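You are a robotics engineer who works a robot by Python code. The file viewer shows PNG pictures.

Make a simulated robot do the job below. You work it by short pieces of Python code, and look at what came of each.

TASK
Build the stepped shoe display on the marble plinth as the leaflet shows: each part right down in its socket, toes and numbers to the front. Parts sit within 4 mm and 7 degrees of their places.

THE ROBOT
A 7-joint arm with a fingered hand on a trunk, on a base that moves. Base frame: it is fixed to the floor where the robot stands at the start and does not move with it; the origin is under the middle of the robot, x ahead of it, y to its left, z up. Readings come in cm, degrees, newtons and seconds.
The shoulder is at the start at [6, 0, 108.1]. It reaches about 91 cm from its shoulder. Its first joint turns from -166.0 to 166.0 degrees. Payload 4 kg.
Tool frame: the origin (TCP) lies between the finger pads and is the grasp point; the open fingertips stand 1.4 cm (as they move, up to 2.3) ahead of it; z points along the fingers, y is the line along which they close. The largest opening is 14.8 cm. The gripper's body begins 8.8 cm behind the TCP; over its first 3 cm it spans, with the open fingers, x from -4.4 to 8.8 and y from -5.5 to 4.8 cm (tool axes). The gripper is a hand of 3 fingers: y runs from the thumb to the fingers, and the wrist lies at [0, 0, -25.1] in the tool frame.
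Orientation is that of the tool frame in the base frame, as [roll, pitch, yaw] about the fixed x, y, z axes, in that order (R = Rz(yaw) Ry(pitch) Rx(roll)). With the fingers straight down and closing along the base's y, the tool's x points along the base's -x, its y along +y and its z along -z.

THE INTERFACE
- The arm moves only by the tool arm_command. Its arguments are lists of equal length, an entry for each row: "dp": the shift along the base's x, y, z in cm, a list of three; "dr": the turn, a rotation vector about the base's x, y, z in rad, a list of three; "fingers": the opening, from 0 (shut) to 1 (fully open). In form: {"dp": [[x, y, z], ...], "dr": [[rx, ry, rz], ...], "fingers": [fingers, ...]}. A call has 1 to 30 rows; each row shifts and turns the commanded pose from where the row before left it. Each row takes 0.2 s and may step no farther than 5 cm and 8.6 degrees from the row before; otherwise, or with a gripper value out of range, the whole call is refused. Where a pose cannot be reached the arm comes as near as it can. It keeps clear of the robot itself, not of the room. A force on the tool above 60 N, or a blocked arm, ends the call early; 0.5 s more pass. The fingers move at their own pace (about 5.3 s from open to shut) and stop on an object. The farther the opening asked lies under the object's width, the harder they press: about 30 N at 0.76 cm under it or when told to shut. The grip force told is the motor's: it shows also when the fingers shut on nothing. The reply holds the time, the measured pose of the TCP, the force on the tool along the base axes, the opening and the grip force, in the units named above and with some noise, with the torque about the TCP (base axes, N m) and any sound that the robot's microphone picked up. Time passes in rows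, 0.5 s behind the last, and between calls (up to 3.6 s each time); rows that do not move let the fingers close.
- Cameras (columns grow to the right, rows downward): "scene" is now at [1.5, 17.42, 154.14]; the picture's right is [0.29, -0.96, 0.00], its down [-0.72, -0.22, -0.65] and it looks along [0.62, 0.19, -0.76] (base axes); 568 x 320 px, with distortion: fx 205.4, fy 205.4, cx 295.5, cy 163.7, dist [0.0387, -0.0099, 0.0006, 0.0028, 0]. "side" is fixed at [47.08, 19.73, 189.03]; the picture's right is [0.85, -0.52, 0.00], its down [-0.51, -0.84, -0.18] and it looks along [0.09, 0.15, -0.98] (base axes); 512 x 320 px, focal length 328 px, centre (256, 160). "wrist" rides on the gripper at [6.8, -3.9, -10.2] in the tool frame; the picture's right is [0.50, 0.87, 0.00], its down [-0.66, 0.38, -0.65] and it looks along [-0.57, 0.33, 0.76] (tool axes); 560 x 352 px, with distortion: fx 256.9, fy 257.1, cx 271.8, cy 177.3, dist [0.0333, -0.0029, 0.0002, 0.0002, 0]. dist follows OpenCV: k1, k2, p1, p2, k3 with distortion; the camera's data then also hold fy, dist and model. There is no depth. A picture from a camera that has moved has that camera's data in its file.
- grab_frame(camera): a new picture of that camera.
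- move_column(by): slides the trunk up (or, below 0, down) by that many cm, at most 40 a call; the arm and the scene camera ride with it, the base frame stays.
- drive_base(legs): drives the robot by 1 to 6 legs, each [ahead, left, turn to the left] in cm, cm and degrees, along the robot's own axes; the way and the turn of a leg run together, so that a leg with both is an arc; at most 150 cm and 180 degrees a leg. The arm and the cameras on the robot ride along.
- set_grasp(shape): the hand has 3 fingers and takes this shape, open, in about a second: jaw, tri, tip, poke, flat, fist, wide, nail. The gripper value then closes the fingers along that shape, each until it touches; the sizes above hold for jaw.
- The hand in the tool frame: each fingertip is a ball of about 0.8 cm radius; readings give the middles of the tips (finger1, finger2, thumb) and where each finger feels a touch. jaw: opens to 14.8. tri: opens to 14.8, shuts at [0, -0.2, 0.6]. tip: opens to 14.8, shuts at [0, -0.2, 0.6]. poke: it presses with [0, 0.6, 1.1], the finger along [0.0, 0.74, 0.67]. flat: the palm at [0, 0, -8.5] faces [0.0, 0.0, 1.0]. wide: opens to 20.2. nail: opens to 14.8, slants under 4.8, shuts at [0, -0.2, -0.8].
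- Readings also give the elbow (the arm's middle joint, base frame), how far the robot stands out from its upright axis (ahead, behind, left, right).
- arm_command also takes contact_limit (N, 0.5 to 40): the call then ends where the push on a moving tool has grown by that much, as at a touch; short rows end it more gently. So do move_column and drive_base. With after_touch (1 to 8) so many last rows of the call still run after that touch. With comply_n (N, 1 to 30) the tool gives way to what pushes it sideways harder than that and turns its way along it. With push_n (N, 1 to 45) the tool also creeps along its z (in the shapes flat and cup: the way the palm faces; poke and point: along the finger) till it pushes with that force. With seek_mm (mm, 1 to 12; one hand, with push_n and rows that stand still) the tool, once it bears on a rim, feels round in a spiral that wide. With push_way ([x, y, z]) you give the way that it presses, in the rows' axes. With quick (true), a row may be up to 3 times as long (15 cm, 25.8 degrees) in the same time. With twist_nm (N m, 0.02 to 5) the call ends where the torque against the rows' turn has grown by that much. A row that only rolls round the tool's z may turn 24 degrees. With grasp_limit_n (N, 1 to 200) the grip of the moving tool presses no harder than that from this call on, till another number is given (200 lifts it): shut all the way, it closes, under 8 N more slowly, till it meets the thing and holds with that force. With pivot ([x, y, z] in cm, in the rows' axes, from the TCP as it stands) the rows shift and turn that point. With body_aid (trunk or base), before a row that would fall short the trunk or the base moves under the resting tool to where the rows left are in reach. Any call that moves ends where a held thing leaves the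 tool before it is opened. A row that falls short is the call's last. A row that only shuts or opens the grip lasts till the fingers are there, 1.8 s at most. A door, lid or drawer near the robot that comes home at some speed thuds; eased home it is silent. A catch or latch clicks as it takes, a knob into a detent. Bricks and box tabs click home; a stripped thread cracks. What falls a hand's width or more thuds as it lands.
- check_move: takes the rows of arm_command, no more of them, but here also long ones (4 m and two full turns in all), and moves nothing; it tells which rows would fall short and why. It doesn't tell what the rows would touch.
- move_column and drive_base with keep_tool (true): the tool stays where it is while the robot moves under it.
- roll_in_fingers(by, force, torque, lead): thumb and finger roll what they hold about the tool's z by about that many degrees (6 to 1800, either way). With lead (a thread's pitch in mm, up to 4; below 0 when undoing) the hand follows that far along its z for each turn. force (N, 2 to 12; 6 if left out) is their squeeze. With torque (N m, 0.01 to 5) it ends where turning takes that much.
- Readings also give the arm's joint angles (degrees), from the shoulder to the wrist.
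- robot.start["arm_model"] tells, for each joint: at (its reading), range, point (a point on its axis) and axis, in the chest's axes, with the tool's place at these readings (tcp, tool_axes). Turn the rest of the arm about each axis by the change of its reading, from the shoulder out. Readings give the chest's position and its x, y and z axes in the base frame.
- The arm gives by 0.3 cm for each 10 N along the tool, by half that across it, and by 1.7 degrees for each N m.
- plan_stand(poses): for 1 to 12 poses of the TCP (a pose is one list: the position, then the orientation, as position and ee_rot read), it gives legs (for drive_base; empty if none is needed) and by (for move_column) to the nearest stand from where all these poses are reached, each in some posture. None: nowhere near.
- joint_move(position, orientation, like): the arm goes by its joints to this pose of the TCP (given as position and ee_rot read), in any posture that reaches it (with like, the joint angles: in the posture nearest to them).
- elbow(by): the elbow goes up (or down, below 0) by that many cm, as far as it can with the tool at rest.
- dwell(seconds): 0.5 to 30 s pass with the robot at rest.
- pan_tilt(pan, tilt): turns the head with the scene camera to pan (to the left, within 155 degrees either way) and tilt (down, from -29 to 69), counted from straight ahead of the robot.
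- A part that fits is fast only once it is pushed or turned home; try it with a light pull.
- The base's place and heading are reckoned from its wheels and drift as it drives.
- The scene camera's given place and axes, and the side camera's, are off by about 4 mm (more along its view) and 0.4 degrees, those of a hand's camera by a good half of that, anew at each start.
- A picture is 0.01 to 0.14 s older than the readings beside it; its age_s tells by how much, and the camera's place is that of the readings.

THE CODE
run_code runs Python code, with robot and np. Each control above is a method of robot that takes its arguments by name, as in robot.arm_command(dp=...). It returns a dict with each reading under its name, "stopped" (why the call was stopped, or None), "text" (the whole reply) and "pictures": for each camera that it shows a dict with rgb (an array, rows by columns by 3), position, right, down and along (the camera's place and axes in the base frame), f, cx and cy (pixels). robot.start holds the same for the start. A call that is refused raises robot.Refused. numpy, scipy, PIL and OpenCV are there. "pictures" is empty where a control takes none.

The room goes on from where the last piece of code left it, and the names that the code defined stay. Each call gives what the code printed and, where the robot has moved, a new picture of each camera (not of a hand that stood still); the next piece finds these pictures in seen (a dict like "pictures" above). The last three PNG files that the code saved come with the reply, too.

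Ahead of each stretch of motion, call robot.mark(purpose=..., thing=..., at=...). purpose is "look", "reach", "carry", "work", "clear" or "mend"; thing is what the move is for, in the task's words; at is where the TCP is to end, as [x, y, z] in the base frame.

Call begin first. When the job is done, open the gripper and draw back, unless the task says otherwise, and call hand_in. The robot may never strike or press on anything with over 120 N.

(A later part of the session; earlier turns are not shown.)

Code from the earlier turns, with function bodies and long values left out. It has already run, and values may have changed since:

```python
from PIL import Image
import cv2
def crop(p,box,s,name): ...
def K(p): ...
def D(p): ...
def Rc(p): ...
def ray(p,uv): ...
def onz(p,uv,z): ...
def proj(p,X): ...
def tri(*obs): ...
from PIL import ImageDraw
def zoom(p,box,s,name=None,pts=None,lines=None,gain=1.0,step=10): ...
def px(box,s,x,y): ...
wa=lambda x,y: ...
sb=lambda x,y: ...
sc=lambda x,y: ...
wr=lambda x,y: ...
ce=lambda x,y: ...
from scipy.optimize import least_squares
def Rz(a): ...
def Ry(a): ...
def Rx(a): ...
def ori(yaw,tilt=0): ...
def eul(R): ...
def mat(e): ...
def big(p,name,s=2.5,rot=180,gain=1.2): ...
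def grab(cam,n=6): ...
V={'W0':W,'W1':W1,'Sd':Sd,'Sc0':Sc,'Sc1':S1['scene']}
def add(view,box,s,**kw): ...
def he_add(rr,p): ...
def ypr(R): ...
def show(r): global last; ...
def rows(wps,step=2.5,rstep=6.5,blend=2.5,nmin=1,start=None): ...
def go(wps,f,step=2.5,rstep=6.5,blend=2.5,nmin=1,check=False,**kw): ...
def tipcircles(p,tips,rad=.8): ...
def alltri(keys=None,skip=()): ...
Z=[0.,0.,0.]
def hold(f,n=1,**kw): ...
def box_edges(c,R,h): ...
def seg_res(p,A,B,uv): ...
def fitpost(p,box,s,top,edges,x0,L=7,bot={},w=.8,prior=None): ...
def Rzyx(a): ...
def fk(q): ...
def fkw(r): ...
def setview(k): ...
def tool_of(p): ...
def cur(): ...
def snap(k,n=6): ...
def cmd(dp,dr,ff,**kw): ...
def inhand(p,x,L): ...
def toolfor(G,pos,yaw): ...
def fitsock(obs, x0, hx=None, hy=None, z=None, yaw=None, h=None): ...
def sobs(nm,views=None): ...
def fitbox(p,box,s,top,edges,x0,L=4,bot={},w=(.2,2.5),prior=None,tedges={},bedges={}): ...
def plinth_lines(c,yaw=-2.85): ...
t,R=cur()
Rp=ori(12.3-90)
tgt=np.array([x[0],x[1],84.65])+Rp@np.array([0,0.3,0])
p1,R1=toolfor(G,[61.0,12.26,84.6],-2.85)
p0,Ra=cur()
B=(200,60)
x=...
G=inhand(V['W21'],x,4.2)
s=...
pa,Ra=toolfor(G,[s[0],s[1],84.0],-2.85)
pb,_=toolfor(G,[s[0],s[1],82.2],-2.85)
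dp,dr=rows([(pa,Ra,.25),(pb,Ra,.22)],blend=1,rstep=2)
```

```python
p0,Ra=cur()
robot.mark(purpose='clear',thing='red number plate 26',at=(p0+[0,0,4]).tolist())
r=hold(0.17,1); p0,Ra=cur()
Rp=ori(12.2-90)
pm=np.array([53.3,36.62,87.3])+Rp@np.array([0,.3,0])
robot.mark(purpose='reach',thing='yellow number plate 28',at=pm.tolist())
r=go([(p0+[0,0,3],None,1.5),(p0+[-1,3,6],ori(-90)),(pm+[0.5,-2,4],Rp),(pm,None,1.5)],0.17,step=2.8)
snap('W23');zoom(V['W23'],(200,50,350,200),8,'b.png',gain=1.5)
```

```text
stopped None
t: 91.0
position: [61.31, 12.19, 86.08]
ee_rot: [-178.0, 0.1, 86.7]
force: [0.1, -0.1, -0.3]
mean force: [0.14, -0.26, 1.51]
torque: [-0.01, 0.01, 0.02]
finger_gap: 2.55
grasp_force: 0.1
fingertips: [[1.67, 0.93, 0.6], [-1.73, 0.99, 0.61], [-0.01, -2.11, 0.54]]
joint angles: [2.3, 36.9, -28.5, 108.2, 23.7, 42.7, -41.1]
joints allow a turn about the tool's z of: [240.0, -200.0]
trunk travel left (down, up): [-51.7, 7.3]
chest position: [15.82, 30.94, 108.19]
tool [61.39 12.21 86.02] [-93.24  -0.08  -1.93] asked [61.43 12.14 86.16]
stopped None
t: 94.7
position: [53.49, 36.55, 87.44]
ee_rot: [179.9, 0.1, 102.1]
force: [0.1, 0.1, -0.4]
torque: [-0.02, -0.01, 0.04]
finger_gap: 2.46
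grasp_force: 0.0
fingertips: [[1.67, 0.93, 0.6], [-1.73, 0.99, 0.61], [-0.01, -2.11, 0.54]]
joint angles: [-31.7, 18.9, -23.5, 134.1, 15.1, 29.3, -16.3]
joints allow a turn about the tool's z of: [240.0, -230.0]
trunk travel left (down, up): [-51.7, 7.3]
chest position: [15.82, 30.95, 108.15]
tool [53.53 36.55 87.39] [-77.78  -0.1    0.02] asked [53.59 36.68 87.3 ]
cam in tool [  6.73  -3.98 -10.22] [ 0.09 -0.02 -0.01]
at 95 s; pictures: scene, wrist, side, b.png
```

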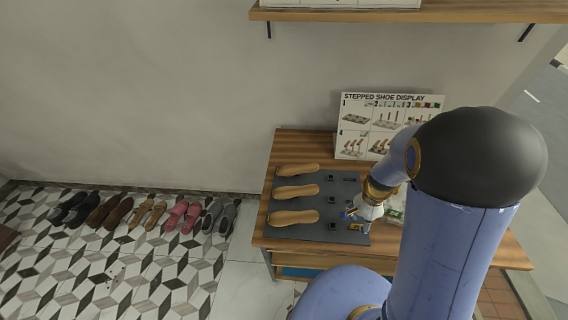

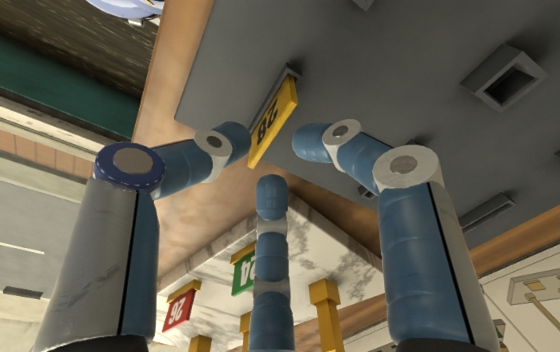

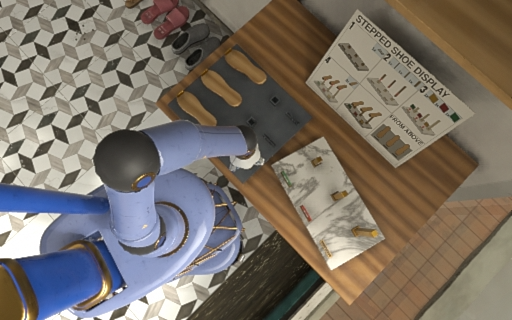

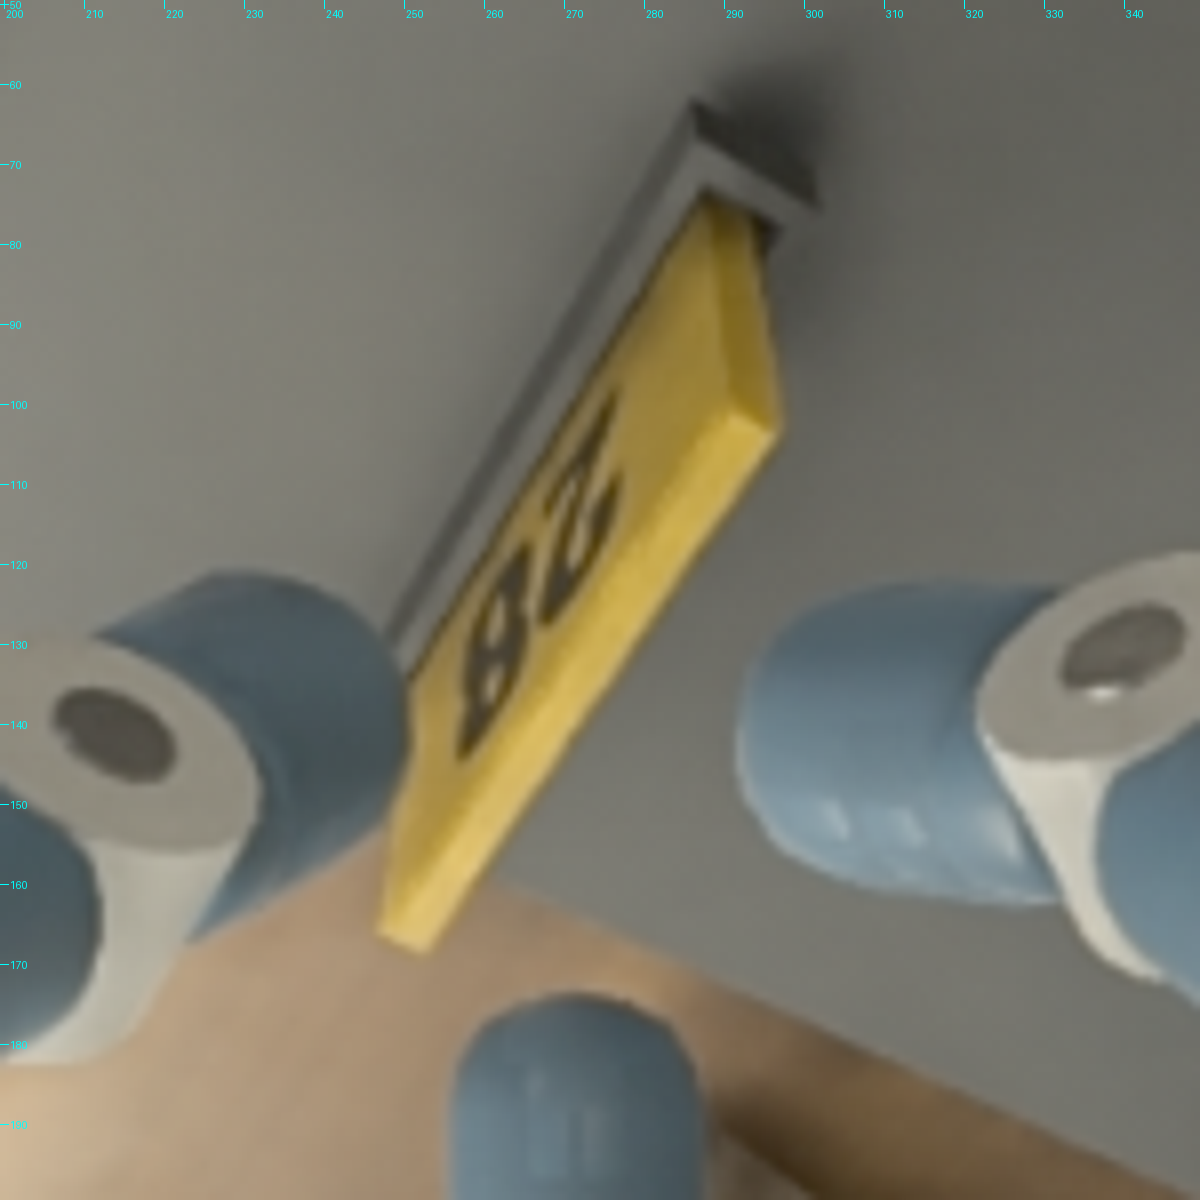

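```python
B=(200,50)
x=fitbox(V['W23'],B,8,dict(fl=(733,402),bl=(786,430),fr=(375,934),br=(426,958)),dict(bl=[(755,240)],fl=[(710,215)]),[53.3,36.6,85.1,12.3,0,0],prior=lambda x,R:[(x[2]-85.25)*5,x[4]*2,x[5]*2])
t,R=cur();print(R.T@(x[:3]-t))
assert np.linalg.norm(x[:3]-[53.3,36.6,85.2])<.5
Rp=ori(12.3-90)
tgt=np.array([x[0],x[1],84.75])+Rp@np.array([0,0.28,0])
robot.mark(purpose='reach',thing='yellow number plate 28',at=tgt.tolist())
dp,dr=rows([(tgt,Rp)],step=1.0)
r=cmd(dp+[Z]*3,dr+[Z]*3,[0.13]*len(dp)+[0]*3)
snap('W24');zoom(V['W24'],(200,70,350,220),5,'a.png',gain=1.7)
assert .25<r['finger_gap']<.6
p1,R1=toolfor(G,[60.4,-0.3,84.6],-2.85);p0,Ra=cur()
robot.mark(purpose='carry',thing='yellow number plate 28',at=p1.tolist())
r=go([(p0+[0,0,2.5],None,1.0),(p0+[0.2,-1.5,6.5],None,1.8),([57,13,92.5],R1),(p1+[-0.4,1.5,3.2],R1),(p1,R1,1.2)],0,step=2.8)
snap('W25');zoom(V['W25'],(200,60,350,210),8,'b.png',gain=1.)
```

```text
fit [53.39 36.51 85.22 11.85 -0.01  0.03] sd [0.02 0.02 0.05 0.27 0.19 0.19] res [ 0.06 -0.2   0.02  0.09  0.27  0.3  -0.33 -0.14  0.06 -0.02 -0.15 -0.02  0.07]
[-0.01 -0.14  2.17]
stopped None
t: 97.9
position: [53.72, 36.66, 84.7]
ee_rot: [179.9, 0.1, 102.1]
force: [-1.2, 0.0, -0.4]
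mean force: [-1.23, -0.1, -0.22]
torque: [-0.02, 0.03, 0.01]
finger_gap: 0.31
grasp_force: 17.5
fingertips: [[0.6, 0.4, 0.56], [-0.55, 0.38, 0.53], [0.03, -1.02, 0.62]]
touch: [[0.29, 0.08, 0.53], [-0.24, 0.13, 0.5], [0.05, -0.52, 0.59]]
joint angles: [-28.6, 23.5, -20.2, 134.0, 18.9, 24.9, -19.6]
joints allow a turn about the tool's z of: [240.0, -230.0]
trunk travel left (down, up): [-51.7, 7.3]
chest position: [15.81, 30.95, 108.15]
tool [53.84 36.64 84.75] [-77.87  -0.08   0.1 ] asked [53.66 36.57 84.75]
cam in tool [  6.82  -3.98 -10.22] [-0.06 -0.03 -0.09]
stopped None
t: 102.9
position: [60.56, -0.32, 88.28]
ee_rot: [-178.1, -0.4, 87.1]
force: [-0.6, -0.2, 0.4]
torque: [-0.02, -0.01, 0.02]
finger_gap: 0.23
grasp_force: 18.0
fingertips: [[0.66, 0.33, 0.51], [-0.6, 0.37, 0.51], [0.0, -1.13, 0.55]]
touch: [[0.43, -0.02, 0.58], [-0.4, -0.08, 0.62], [0.01, -0.6, 0.64]]
joint angles: [17.6, 42.5, -29.6, 92.7, 23.7, 52.9, -53.0]
joints allow a turn about the tool's z of: [250.0, -180.0]
trunk travel left (down, up): [-51.7, 7.3]
chest position: [15.83, 31.03, 108.04]
tool [60.69 -0.25 88.15] [-92.9    0.36  -1.75] asked [60.67 -0.31 88.32]
cam in tool [  6.67  -3.93 -10.27] [-0.04 -0.06  0.04]
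at 103 s; pictures: scene, wrist, side, a.png, b.png
```

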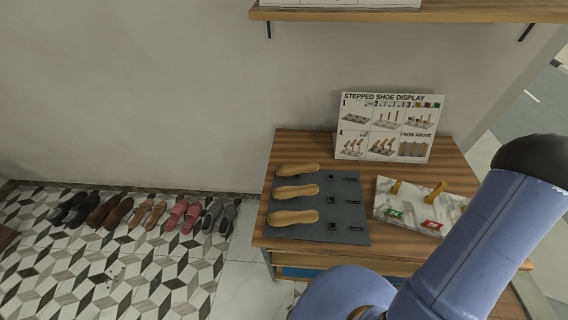

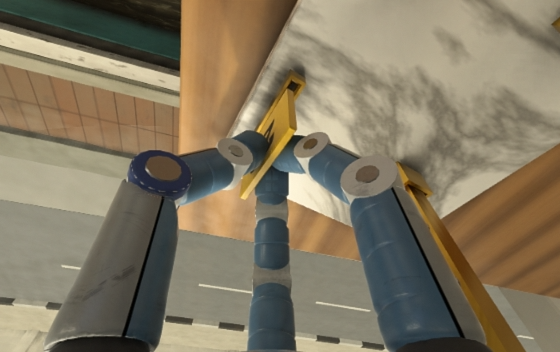

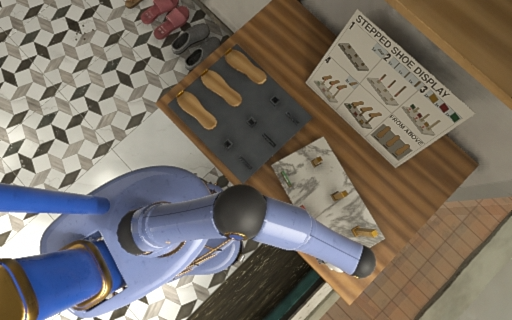

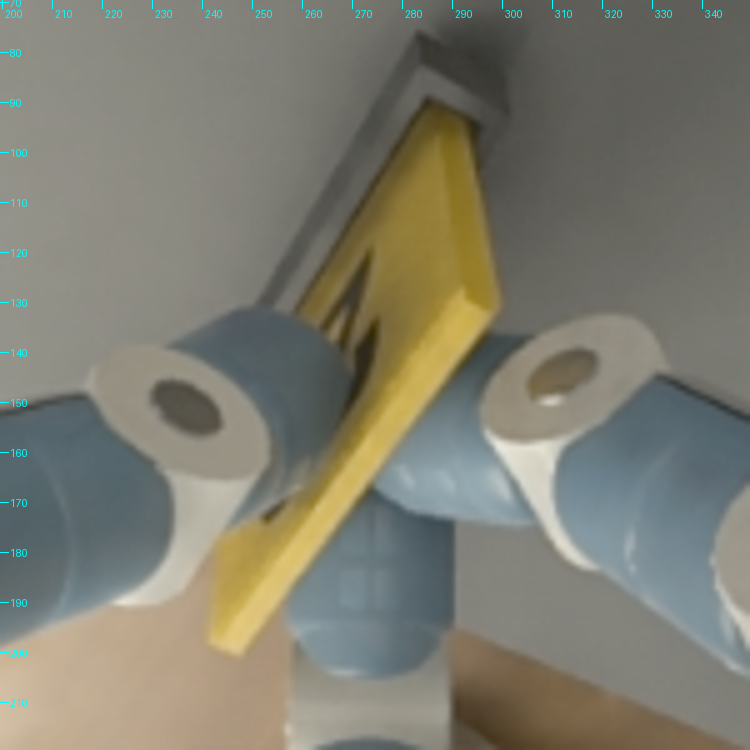

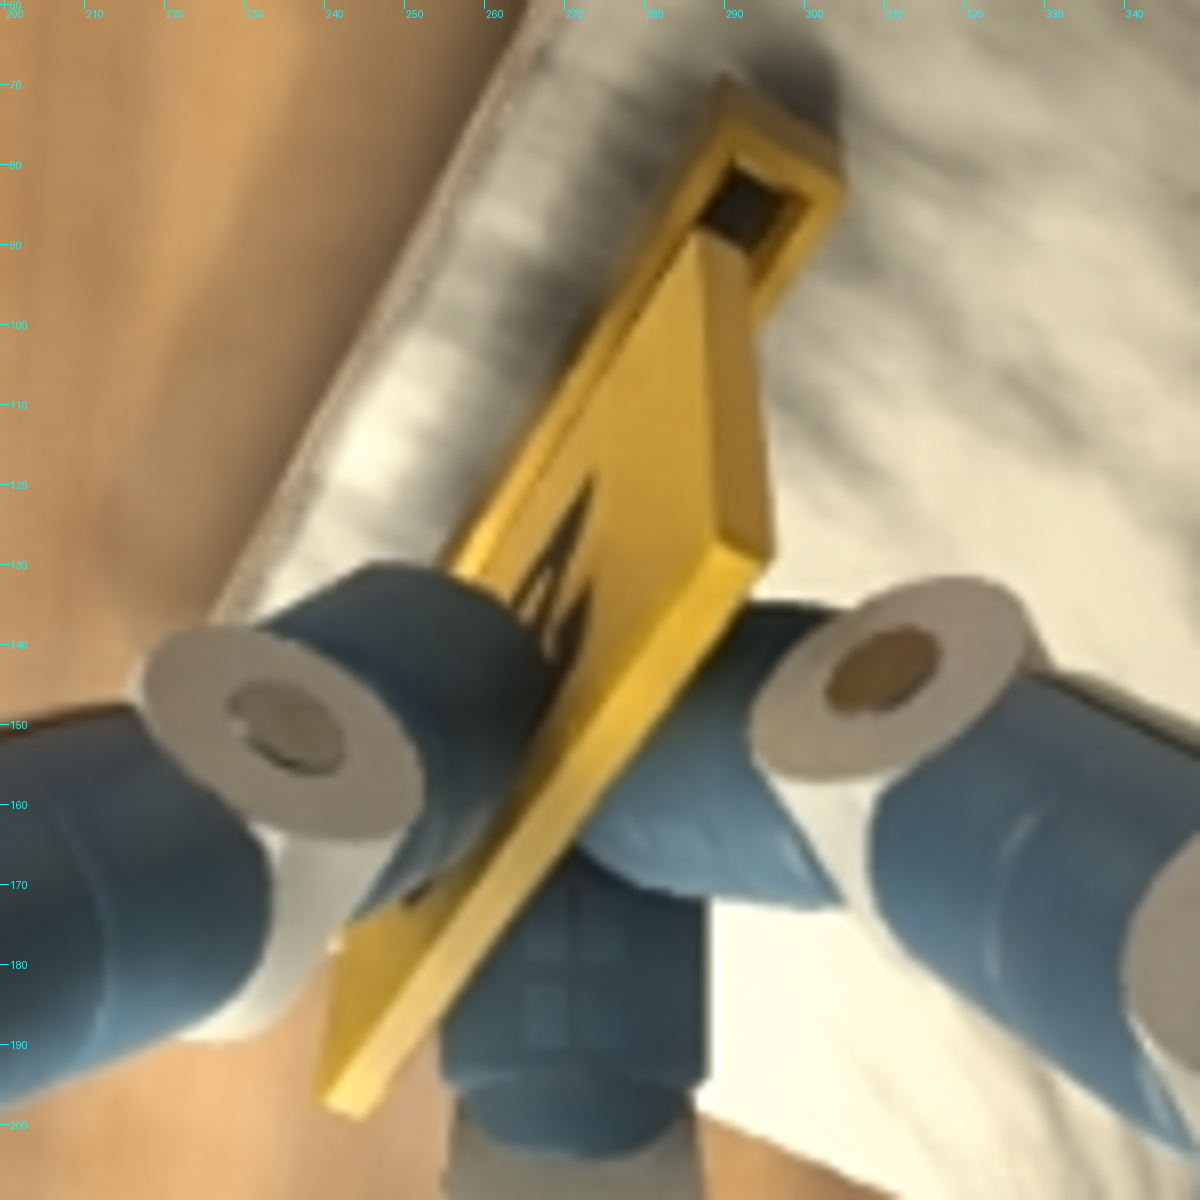

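```python
B=(200,60)
x=fitbox(V['W25'],B,8,dict(fl=(720,532),bl=(777,557),fr=(314,1103),br=(368,1124)),dict(bl=[(763,400)],fl=[(709,400)],fr=[(334,955)]),[60.4,-.3,88.8,-2.7,0,0],L=4.2,bot=dict(fl=(698,226),bl=(747,253)),tedges=dict(blbr=[(574,843),(748,602)]),bedges=dict(flfr=[(476,575),(590,392)]))
G=inhand(V['W25'],x,4.2)
s=fitbox(V['W25'],B,8,dict(bl=(851,187),fl=(726,120)),{},[60.4,-.3,83.42,-2.7,0,0],L=.95,w=(.53,2.84),bot=dict(fl=(724,70)),tedges=dict(flfr=[(452,566),(560,392)],blbr=[(758,330)]),prior=lambda x,R:[(x[2]-83.42)*30,x[4]*20,x[5]*20,(x[3]+2.8)*1])
assert np.linalg.norm(s[:2]-[60.4,-.3])<.3 and np.linalg.norm(G[0]-[0,-.25,3.69])<.25
pa,Ra=toolfor(G,[s[0],s[1],83.95],-2.85);pb,_=toolfor(G,[s[0],s[1],82.15],-2.85)
robot.mark(purpose='carry',thing='yellow number plate 28',at=pb.tolist())
dp,dr=rows([(pa,Ra,.25),(pb,Ra,.22)],blend=1,rstep=2)
r=cmd(dp+[Z]*2,dr+[Z]*2,[0]*(len(dp)+2),contact_limit=4)
snap('W26');zoom(V['W26'],(200,60,350,210),6,'b.png',gain=1.)
V['Sd2']=grab('side',8);V['Sc2']=grab('scene',8)
```

```text
fit [60.33 -0.31 88.71 -3.04  0.81  0.52] sd [0.01 0.02 0.04 0.19 0.21 0.24] res [-0.33 -0.57  0.42  0.55 -0.14 -0.12 -0.17 -0.03 -0.18 -0.21 -0.15  0.08  0.1   0.05 -0.33 -0.08  0.25  0.11  0.17]
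bottom world [60.27 -0.27 84.51] in tool [-0.06 -0.31  3.66]
fit [60.64 -0.21 83.42 -2.79  0.    0.  ] sd [0.01 0.01 0.01 0.27 0.02 0.02] res [-0.11  0.32  0.15 -0.79 -0.06  0.49  0.16 -0.1  -0.04  0.    0.    0.01  0.01]
stopped stopped in row 12: the force on the tool changed by as much as was asked; the commanded pose now lies on the row's line, as far along as the tool got
t: 105.9
position: [60.96, -0.18, 86.2]
ee_rot: [-179.1, 0.2, 87.0]
force: [1.4, 1.0, 0.8]
torque: [0.0, -0.06, 0.02]
finger_gap: 0.29
grasp_force: 18.3
fingertips: [[0.66, 0.33, 0.51], [-0.6, 0.37, 0.51], [0.0, -1.13, 0.55]]
touch: [[0.33, -0.02, 0.56], [-0.54, -0.07, 0.59], [0.01, -0.58, 0.62]]
joint angles: [18.0, 44.0, -28.3, 93.9, 24.8, 49.1, -53.5]
joints allow a turn about the tool's z of: [250.0, -180.0]
trunk travel left (down, up): [-51.6, 7.4]
chest position: [15.83, 31.04, 108.04]
stopped in row 12: the force on the tool changed by as much as was asked; the commanded pose now lies on the row's line, as far along as the tool got
tool [61.   -0.12 86.12] [-92.88  -0.25  -0.91] asked [61.01 -0.15 85.8 ]
cam in tool [  6.61  -3.96 -10.25] [-0.01  0.05 -0.09]
at 106 s; pictures: scene, wrist, side, b.png
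```

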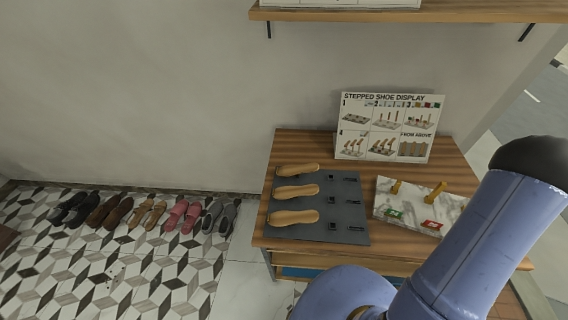

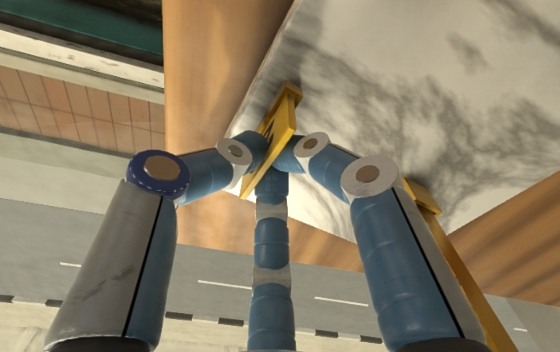

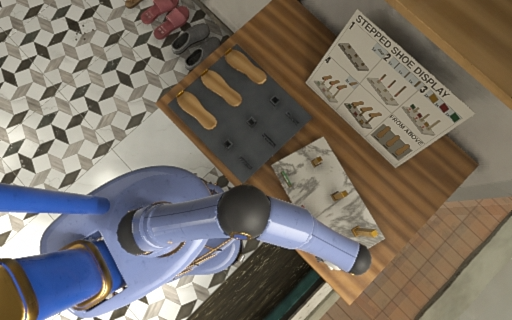

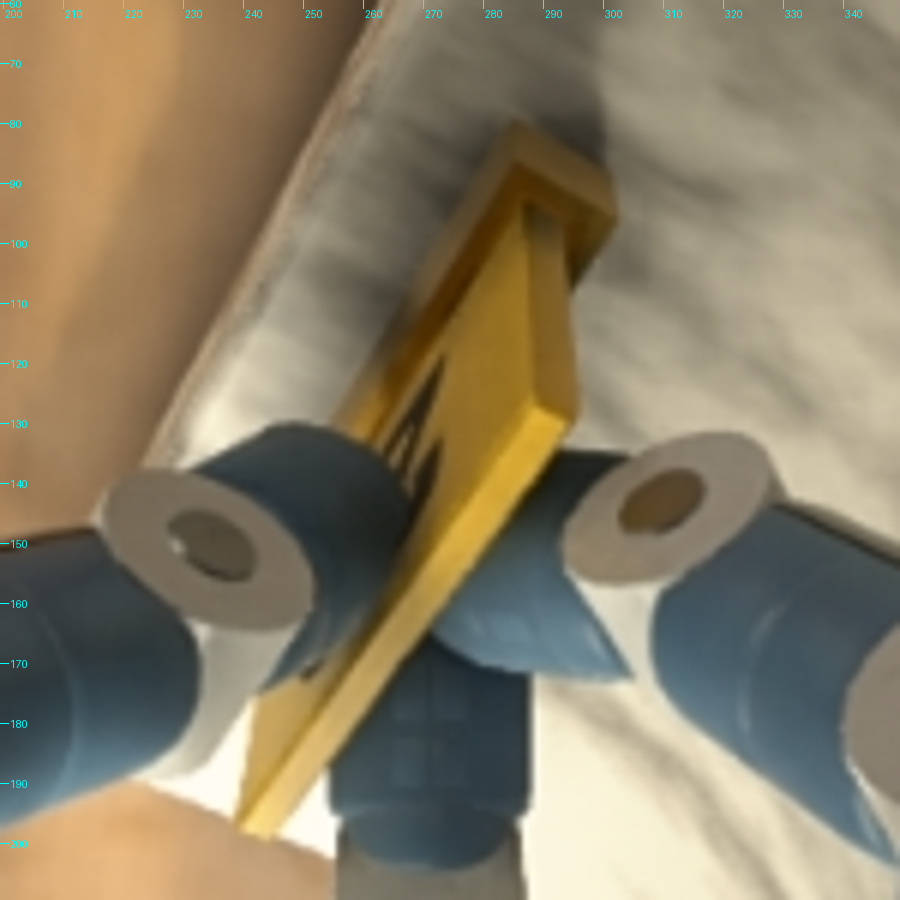

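```python
zoom(V['W1'],(225,25,435,220),6,'a.png',gain=1.5)
ims=[zoom(V['W2'],(305,205,365,260),9,gain=2.2),zoom(V['W3'],(310,248,370,303),9,gain=2.2),zoom(V['W4'],(315,248,375,303),9,gain=2.2),zoom(V['W12'],(300,180,360,235),9,gain=2.2),zoom(V['W11'],(297,155,357,210),9,gain=2.2),zoom(V['W0'],(368,200,428,255),9,gain=2.2)]
def tile(ims,nc,name):
    w=max(i.width for i in ims);h=max(i.height for i in ims);o=Image.new('RGB',(w*nc,h*((len(ims)+nc-1)//nc)))
    for k,i in enumerate(ims):o.paste(i,(k%nc*w,k//nc*h))
    o.save(name)
tile(ims,3,'b.png')
tile([zoom(V['W11'],(405,0,560,130),5,gain=1.3),zoom(V['W12'],(405,0,560,130),5,gain=1.3),zoom(V['W3'],(405,190,560,320),5,gain=1.8),zoom(V['W2'],(325,150,480,280),5,gain=1.3)],2,'c.png')
```

```text
at 106 s; pictures: a.png, b.png, c.png
```

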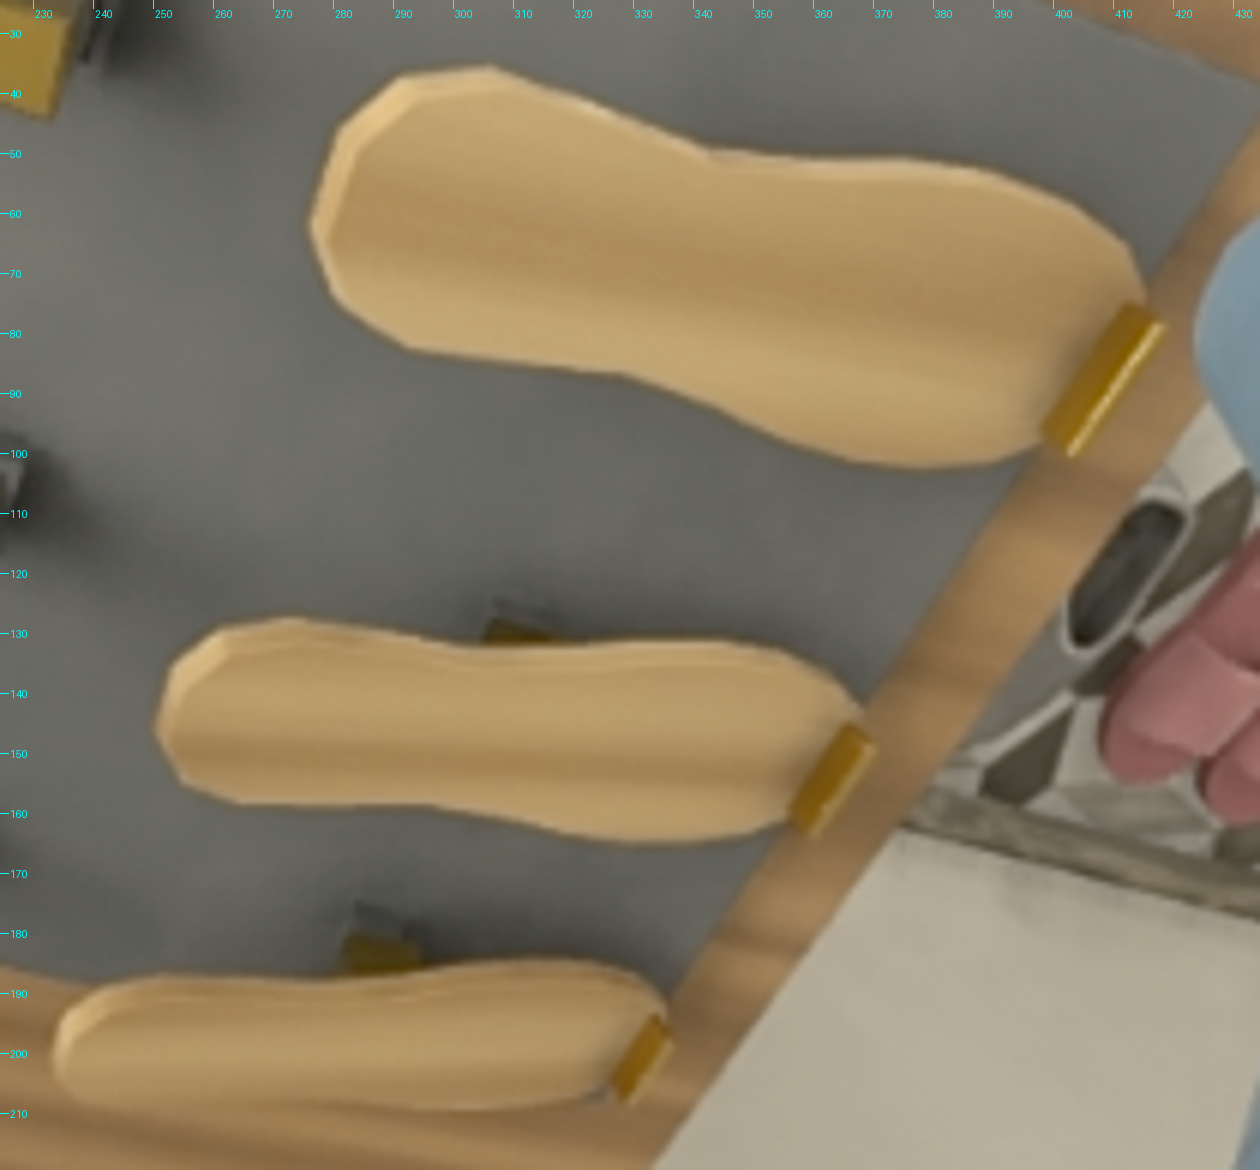

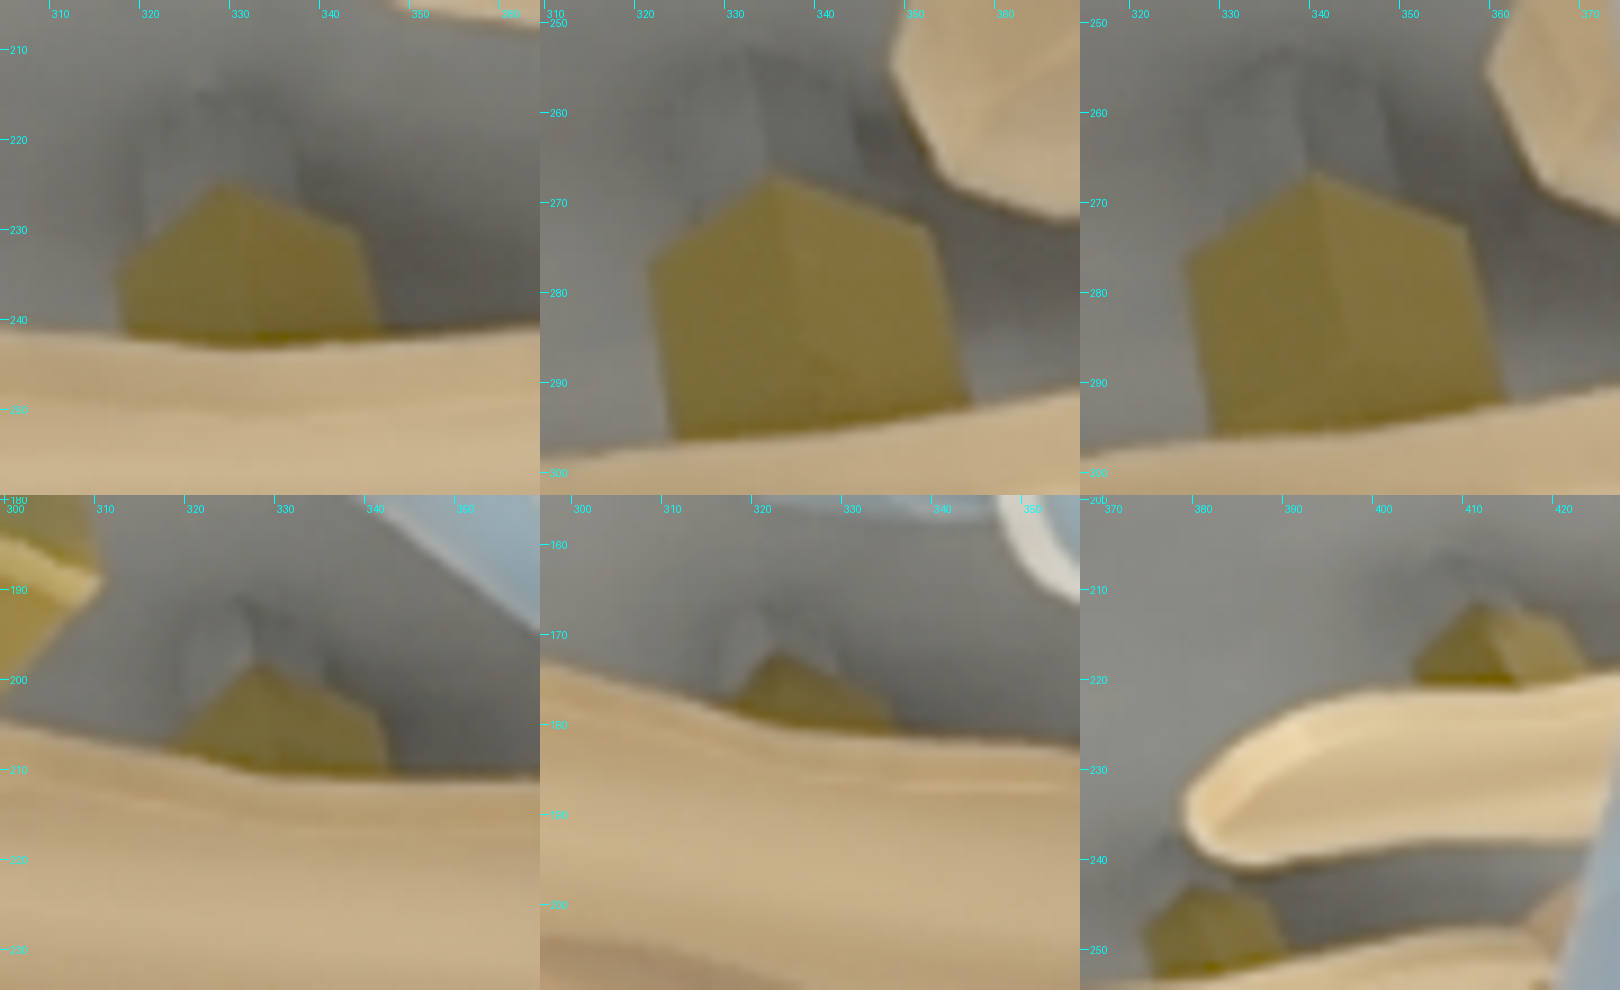

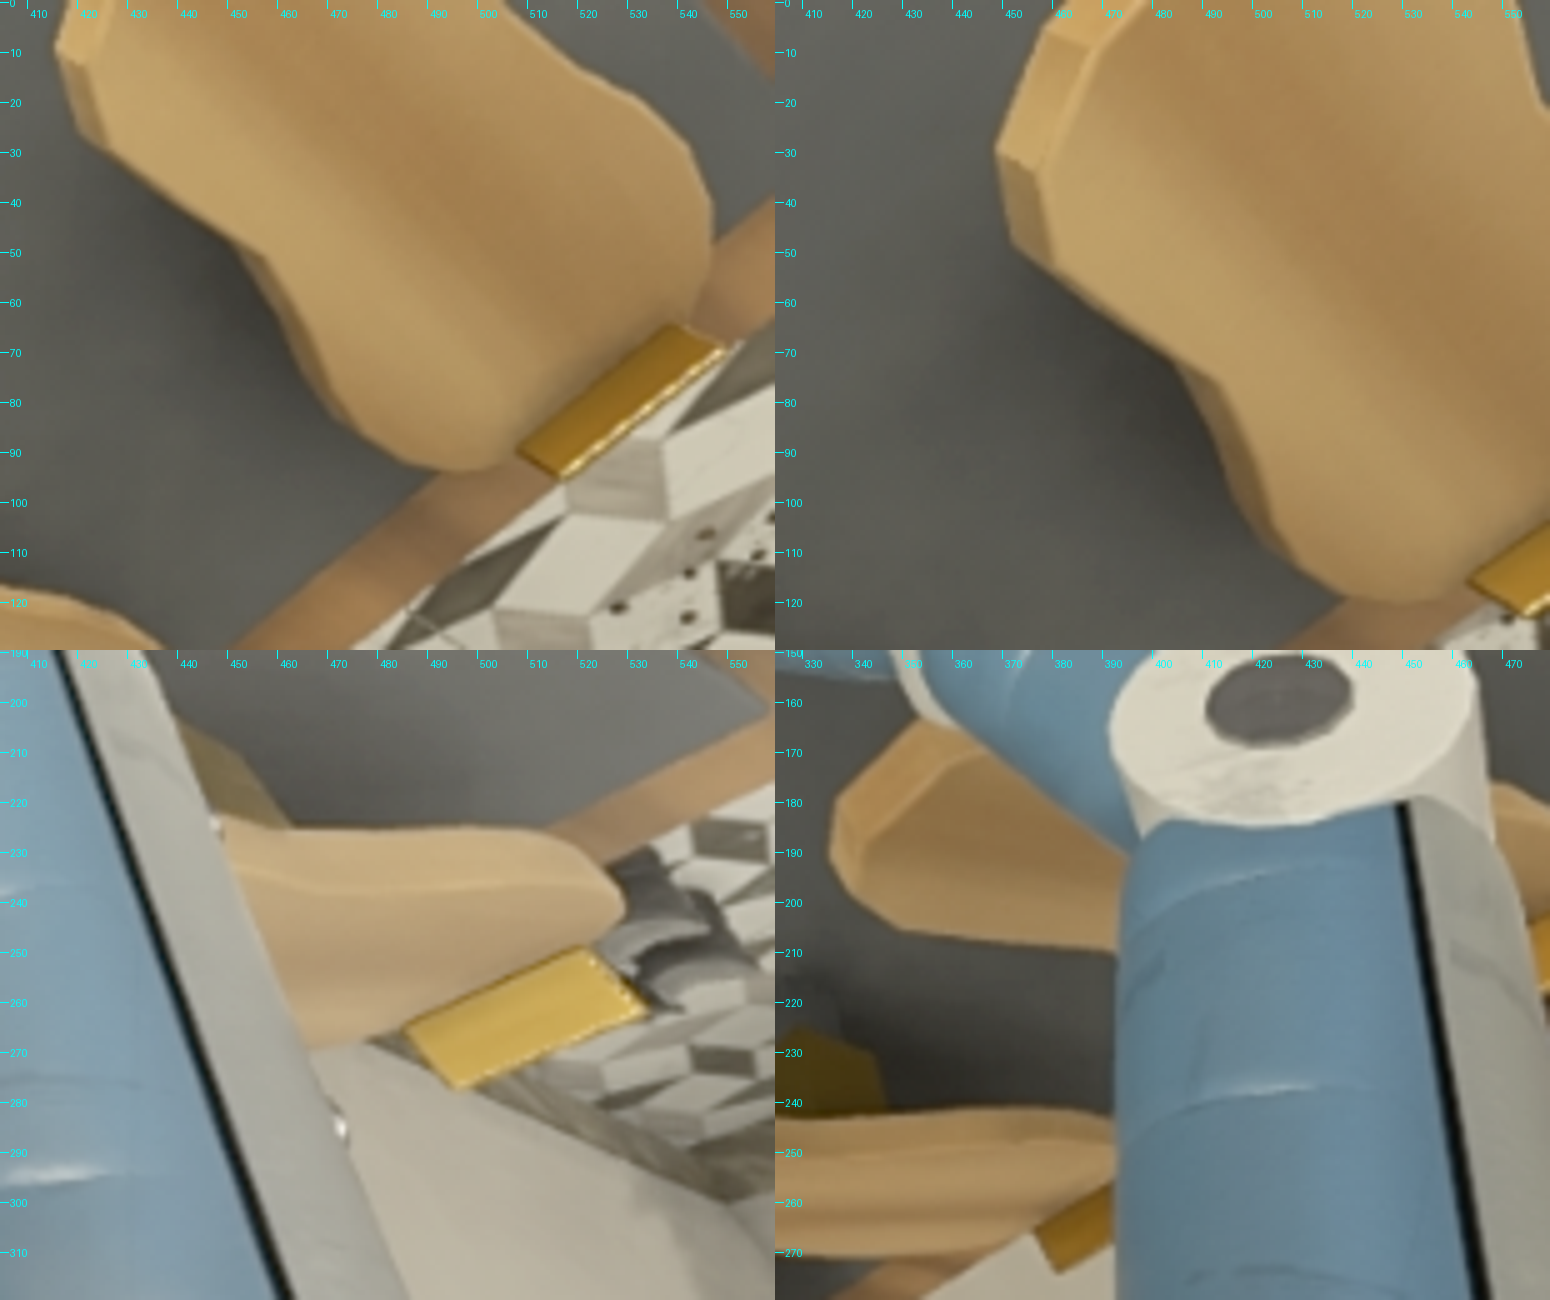

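```python
SO=[]  # view, sole index, feature, uv
def sadd(view,i,box,s,off=(0,0),**kw):
    for k,(x,y) in kw.items(): SO.append((view,i,k,px(box,s,x-off[0],y-off[1])))
# sleeve lower corners: v_<X sign><Y sign>; waist w; lip base lb, lip top lt; heel vertices h1..h3 (top), g1..g3 (under side); p/m = +Y/-Y
sadd('W2',1,(305,205),9,v_pm=(225,176),v_mm=(361,231),v_pp=(113,272))
sadd('W3',1,(310,248),9,(540,0),v_pm=(772,171),v_mm=(931,227),v_pp=(646,264),p_pm=(746,47))
sadd('W4',1,(315,248),9,(1080,0),v_pm=(1313,169),v_mm=(1467,227),v_pp=(1182,260),p_pm=(1290,45))
sadd('W12',2,(300,180),9,(0,495),v_pm=(257,660),v_mm=(380,715),p_pm=(240,594))
sadd('W11',2,(297,155),9,(540,495),v_pm=(777,648),v_mm=(890,703))
sadd('W1',1,(225,25),6,v_pm=(490,616),lb_m=(848,720),lb_p=(788,818))
sadd('W1',2,(225,25),6,v_pm=(349,933),v_mm=(421,945),p_pm=(360,902))
sadd('W1',0,(225,25),6,w_p=(627,374),w_m=(708,159),lb_m=(1128,302),lb_p=(1041,428),h1_p=(408,350))
sadd('W11',0,(405,0),5,w_p=(265,257),lb_m=(672,323),lb_p=(515,450),h1_p=(108,152),g1_p=(77,131),h2_p=(86,66),g2_p=(55,46))
sadd('W12',0,(405,0),5,(775,0),w_p=(1222,382),lb_p=(1465,579),h1_p=(1056,268),g1_p=(1012,242),h2_p=(1042,172),g2_p=(996,148),h3_p=(1090,50),g3_p=(1045,25))
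sadd('W3',0,(405,190),5,(0,650),lb_m=(580,944),lb_p=(402,1025))
sadd('W7',1,(440,0),8,w_p=(463,640),lb_p=(846,965),h1_p=(205,452),g1_p=(132,408),h2_p=(186,298),g2_p=(106,257),h3_p=(270,102),g3_p=(196,58))
names=['ox','oy','oz','yaw','sp','sw','h','al','th','wa','wb','la','lb','a1','b1','a2','b2','a3','b3']
x0=[58.9,62,83,12.3,11,1.2,4,18,.9,0,2.2,-8.5,1.5,5.5,2.7,7.5,2,8.5,.8]
def slope(m): return Ry(-m['al'])
def feat(m,k):
    sg=1 if k[-1]=='p' else -1;nm=k.split('_')[0]
    if nm=='v': return np.array([(1 if k[-2]=='p' else -1)*m['sw'],sg*m['sw'],0])
    if nm=='p': return np.array([.8,-.8,81.05-m['oz']])
    if nm=='w': q=[m['wa'],sg*m['wb'],0]
    elif nm=='lb': q=[m['la'],sg*m['lb'],0]
    else: q=[m['a'+nm[1]],sg*m['b'+nm[1]],0 if nm[0]=='h' else -m['th']]
    return np.array([0,0,m['h']])+slope(m)@q
def spose(m,i): return np.array([m['ox'],m['oy'],m['oz']])+Rz(m['yaw'])@[m['sp']*(i-1),0,0],Rz(m['yaw']-90)
vs=sorted({o[0] for o in SO})
def f(x):
    m=dict(zip(names,x));dv=x[len(names):].reshape(-1,3);e=[]
    for v,i,k,uv in SO:
        o,R=spose(m,i);e+=list(proj(V[v],o+R@feat(m,k)+dv[vs.index(v)])[0]-uv)
    return e+list(dv.ravel()*5)+[(m['sp']-11)*10,(m['yaw']-12.3)*1]
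o=least_squares(f,np.r_[x0,np.zeros(3*len(vs))]);M=dict(zip(names,o.x));sd=np.sqrt(np.diag(np.linalg.inv(o.jac.T@o.jac)))*.4
print({k:(round(float(M[k]),2),round(float(s_),2)) for k,s_ in zip(names,sd)});DV=dict(zip(vs,o.x[len(names):].reshape(-1,3)));print(DV)
print(np.round(o.fun[:2*len(SO)],1))
def rect(p,o,R,m,c=0,s=60):
    a,b=np.meshgrid(np.arange(-11*s,11*s)/s,np.arange(4*s,-4*s,-1)/s)
    Pw=o+(np.array([0,0,m['h']])+np.c_[a.ravel(),b.ravel(),np.full(a.size,c)]@slope(m).T)@R.T
    uv=proj(p,Pw).astype(np.float32).reshape(a.shape+(2,))
    im=Image.fromarray(cv2.remap(np.clip(255*(p['rgb']/255.)**.7,0,255).astype(np.uint8),uv[...,0],uv[...,1],cv2.INTER_CUBIC));d=ImageDraw.Draw(im)
    for i in range(-10,11):
        d.text(((i+11)*s,2),str(i),fill='cyan')
        for j in range(-3,4): d.ellipse([(i+11)*s-1,(4-j)*s-1,(i+11)*s+1,(4-j)*s+1],fill='cyan')
    return im
tile([rect(V[v],spose(M,i)[0]+DV[v],spose(M,i)[1],M) for v,i in (('W1',0),('W1',1),('W11',0))],1,'a.png')
```

```text
{'ox': (59.24, 0.03), 'oy': (61.62, 0.04), 'oz': (82.91, 0.03), 'yaw': (12.43, 0.09), 'sp': (11.05, 0.02), 'sw': (1.14, 0.01), 'h': (3.72, 0.04), 'al': (18.0, 0.2), 'th': (0.77, 0.02), 'wa': (2.34, 0.06), 'wb': (1.93, 0.02), 'la': (-8.82, 0.06), 'lb': (1.47, 0.01), 'a1': (7.03, 0.06), 'b1': (2.28, 0.03), 'a2': (8.56, 0.07), 'b2': (1.77, 0.03), 'a3': (9.39, 0.07), 'b3': (0.79, 0.03)}
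{'W1': array([-0.01, -0.09,  0.03]), 'W11': array([-0.01,  0.  , -0.02]), 'W12': array([-0.03, -0.01, -0.02]), 'W2': array([-0.04,  0.02, -0.  ]), 'W3': array([ 0.04, -0.  , -0.01]), 'W4': array([0.01, 0.02, 0.04]), 'W7': array([0.05, 0.05, 0.06])}
[-0.3 -0.   0.1  0.2  0.1 -0.1  0.1 -0.   0.   0.2 -0.2 -0.3  0.1 -0.1  0.2  0.   0.1  0.1  0.1 -0.3 -0.5  0.1 -0.  -0.1 -0.  -0.   0.  -0.1  0.
  0.3  0.   0.1  0.5  0.  -0.2  0.4  0.1 -1.3  0.2 -0.4  0.2  0.5 -0.8 -0.2 -1.  -0.4  1.4  1.2  0.  -0.4  0.   0.3 -0.5 -0.1 -0.1 -0.2 -0.  -0.2
  0.2 -0.1  0.2 -0.3  0.   0.1  0.1 -0.  -0.3  0.4 -0.4 -0.1  0.3  0.3 -0.   0.   0.2  0.  -0.1  0.  -0.  -0.2  0.6 -0.2 -0.4  0.3  0.2  0.  -0.2
  0.1 -0.2 -0.1 -0.  -0.2 -0.2  0.1  0.2  0.2 -0.2 -0.1  0.5 -0.1  0.4 -0.4 -0.6  0.4]
at 106 s; pictures: a.png
```

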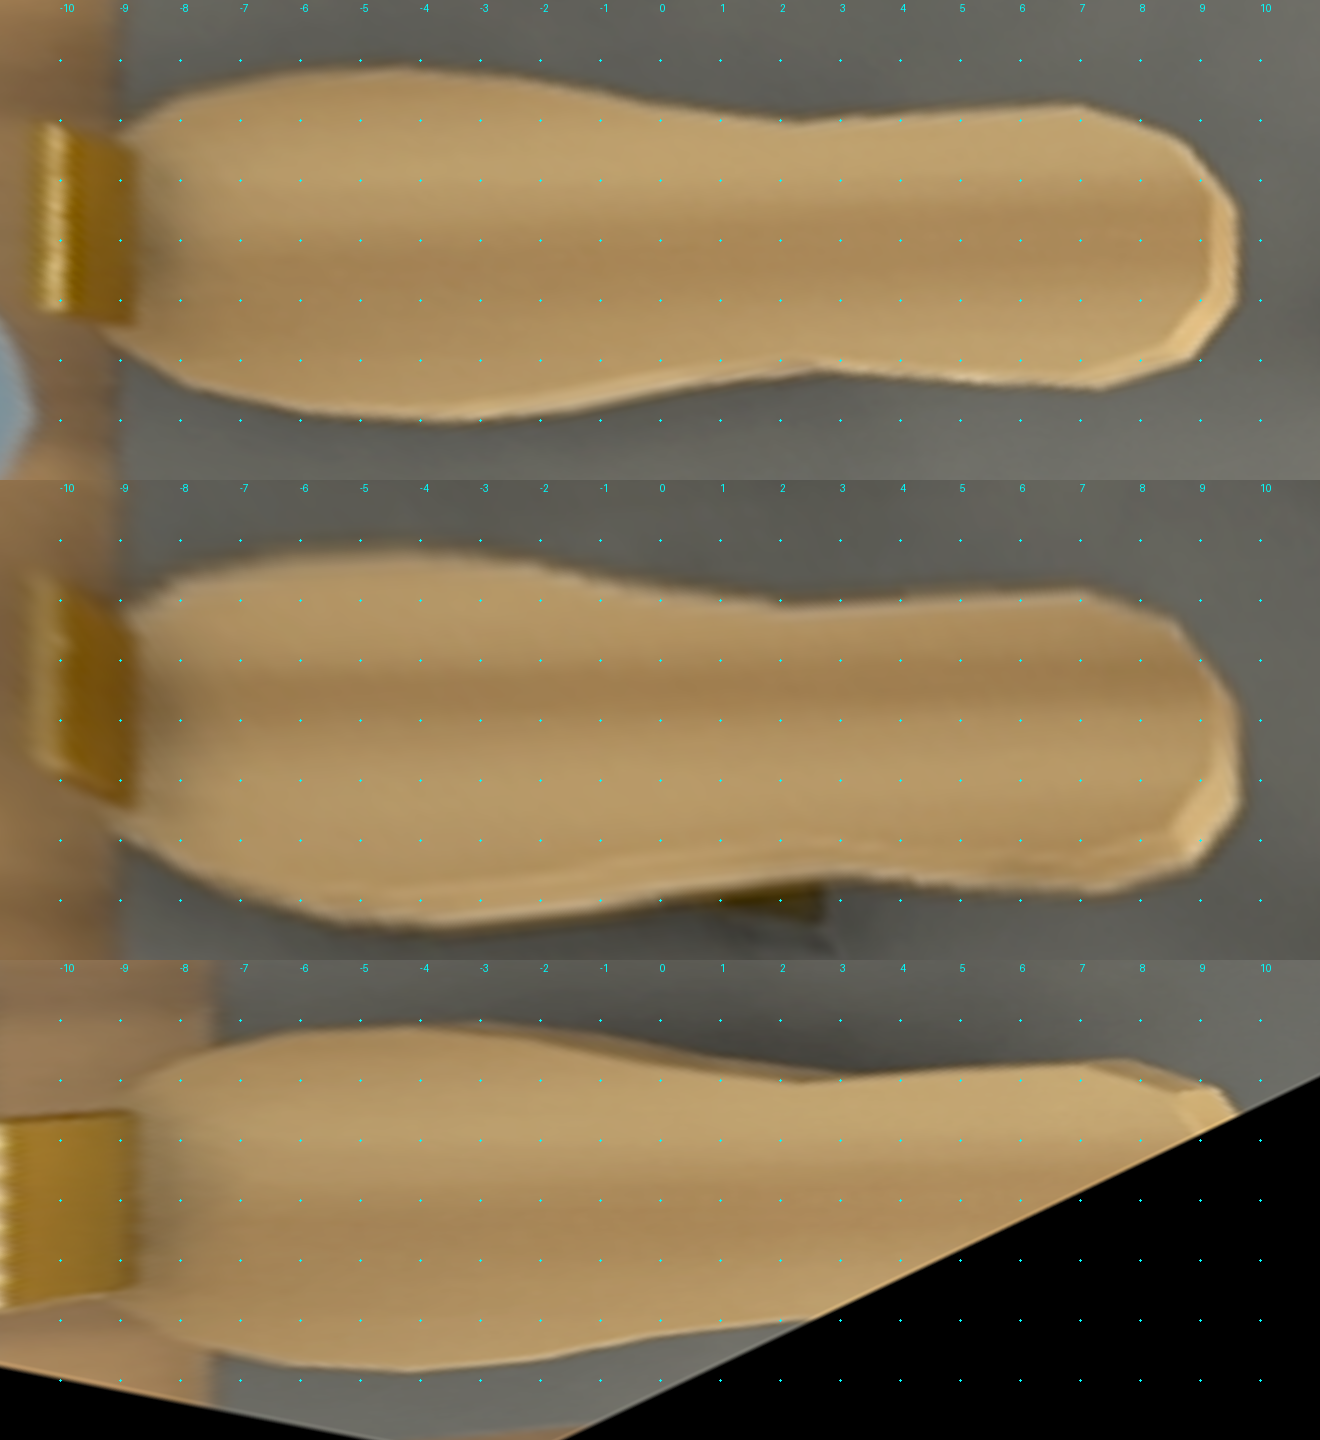

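```python
def ppt(o,R,a,b,c): return o+R@(np.array([0,0,M['h']])+slope(M)@[a,b,c])
o,R=spose(M,0);Rg=ori(M['yaw']-90,18);print(Rg[:,2],(R@slope(M))[:,2])
ph=ppt(o,R,2.4,1.1,4.0);p0,Ra=cur()
wp=[(p0+[0,0,3],None,1.5),(p0+[-1,3,8],ori(-91,2)),(ppt(o,R,5,1.1,9),Rg),(ph,None,1.6)]
go(wp,0.75,step=3.4,check=True)
robot.mark(purpose='clear',thing='yellow number plate 28',at=(p0+[0,0,4]).tolist())
r=hold(0.17,1)
robot.mark(purpose='reach',thing='front sole',at=ph.tolist())
r=go(wp,lambda u:.17 if u<.15 else .75,step=3.4)
snap('W27');big(V['W27'],'a.png',rot=0)
```

```text
[ 0.07 -0.3  -0.95] [-0.07  0.3   0.95]
27 every row is in reach
fingertips at the last pose, as now bent (base frame): [[49.9, 58.8, 90.5], [50.2, 57.7, 90.9], [48.7, 57.9, 90.6]]
stopped None
t: 107.2
position: [60.94, -0.18, 86.18]
ee_rot: [-179.1, 0.2, 87.0]
force: [-0.2, 0.4, 0.6]
mean force: [0.37, 0.01, 0.47]
torque: [0.0, -0.05, -0.01]
finger_gap: 2.71
grasp_force: 0.0
fingertips: [[1.77, 0.92, 0.6], [-1.79, 1.07, 0.47], [0.02, -2.13, 0.59]]
joint angles: [18.0, 44.1, -28.3, 93.9, 24.8, 49.2, -53.5]
joints allow a turn about the tool's z of: [250.0, -180.0]
trunk travel left (down, up): [-51.6, 7.4]
chest position: [15.83, 31.04, 108.04]
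tool [60.94 -0.07 86.03] [-92.88  -0.14  -1.07] asked [61.   -0.12 86.12]
stopped None
t: 112.9
position: [49.85, 58.32, 91.18]
ee_rot: [-179.9, 18.3, 102.7]
force: [0.2, -0.6, 0.9]
torque: [-0.04, -0.01, 0.02]
finger_gap: 10.92
grasp_force: 0.2
fingertips: [[5.41, 3.13, 0.62], [-5.49, 3.16, 0.58], [0.1, -6.35, 0.59]]
joint angles: [-64.9, 28.6, -14.6, 108.9, -8.7, 55.3, 44.2]
joints allow a turn about the tool's z of: [190.0, -260.0]
trunk travel left (down, up): [-51.6, 7.4]
chest position: [15.82, 31.06, 108.04]
tool [49.83 58.27 91.22] [-77.33 -18.28  -0.24] asked [49.75 58.45 91.18]
cam in tool [  6.71  -4.   -10.09] [ 0.01 -0.07 -0.05]
at 113 s; pictures: scene, wrist, side, a.png
```

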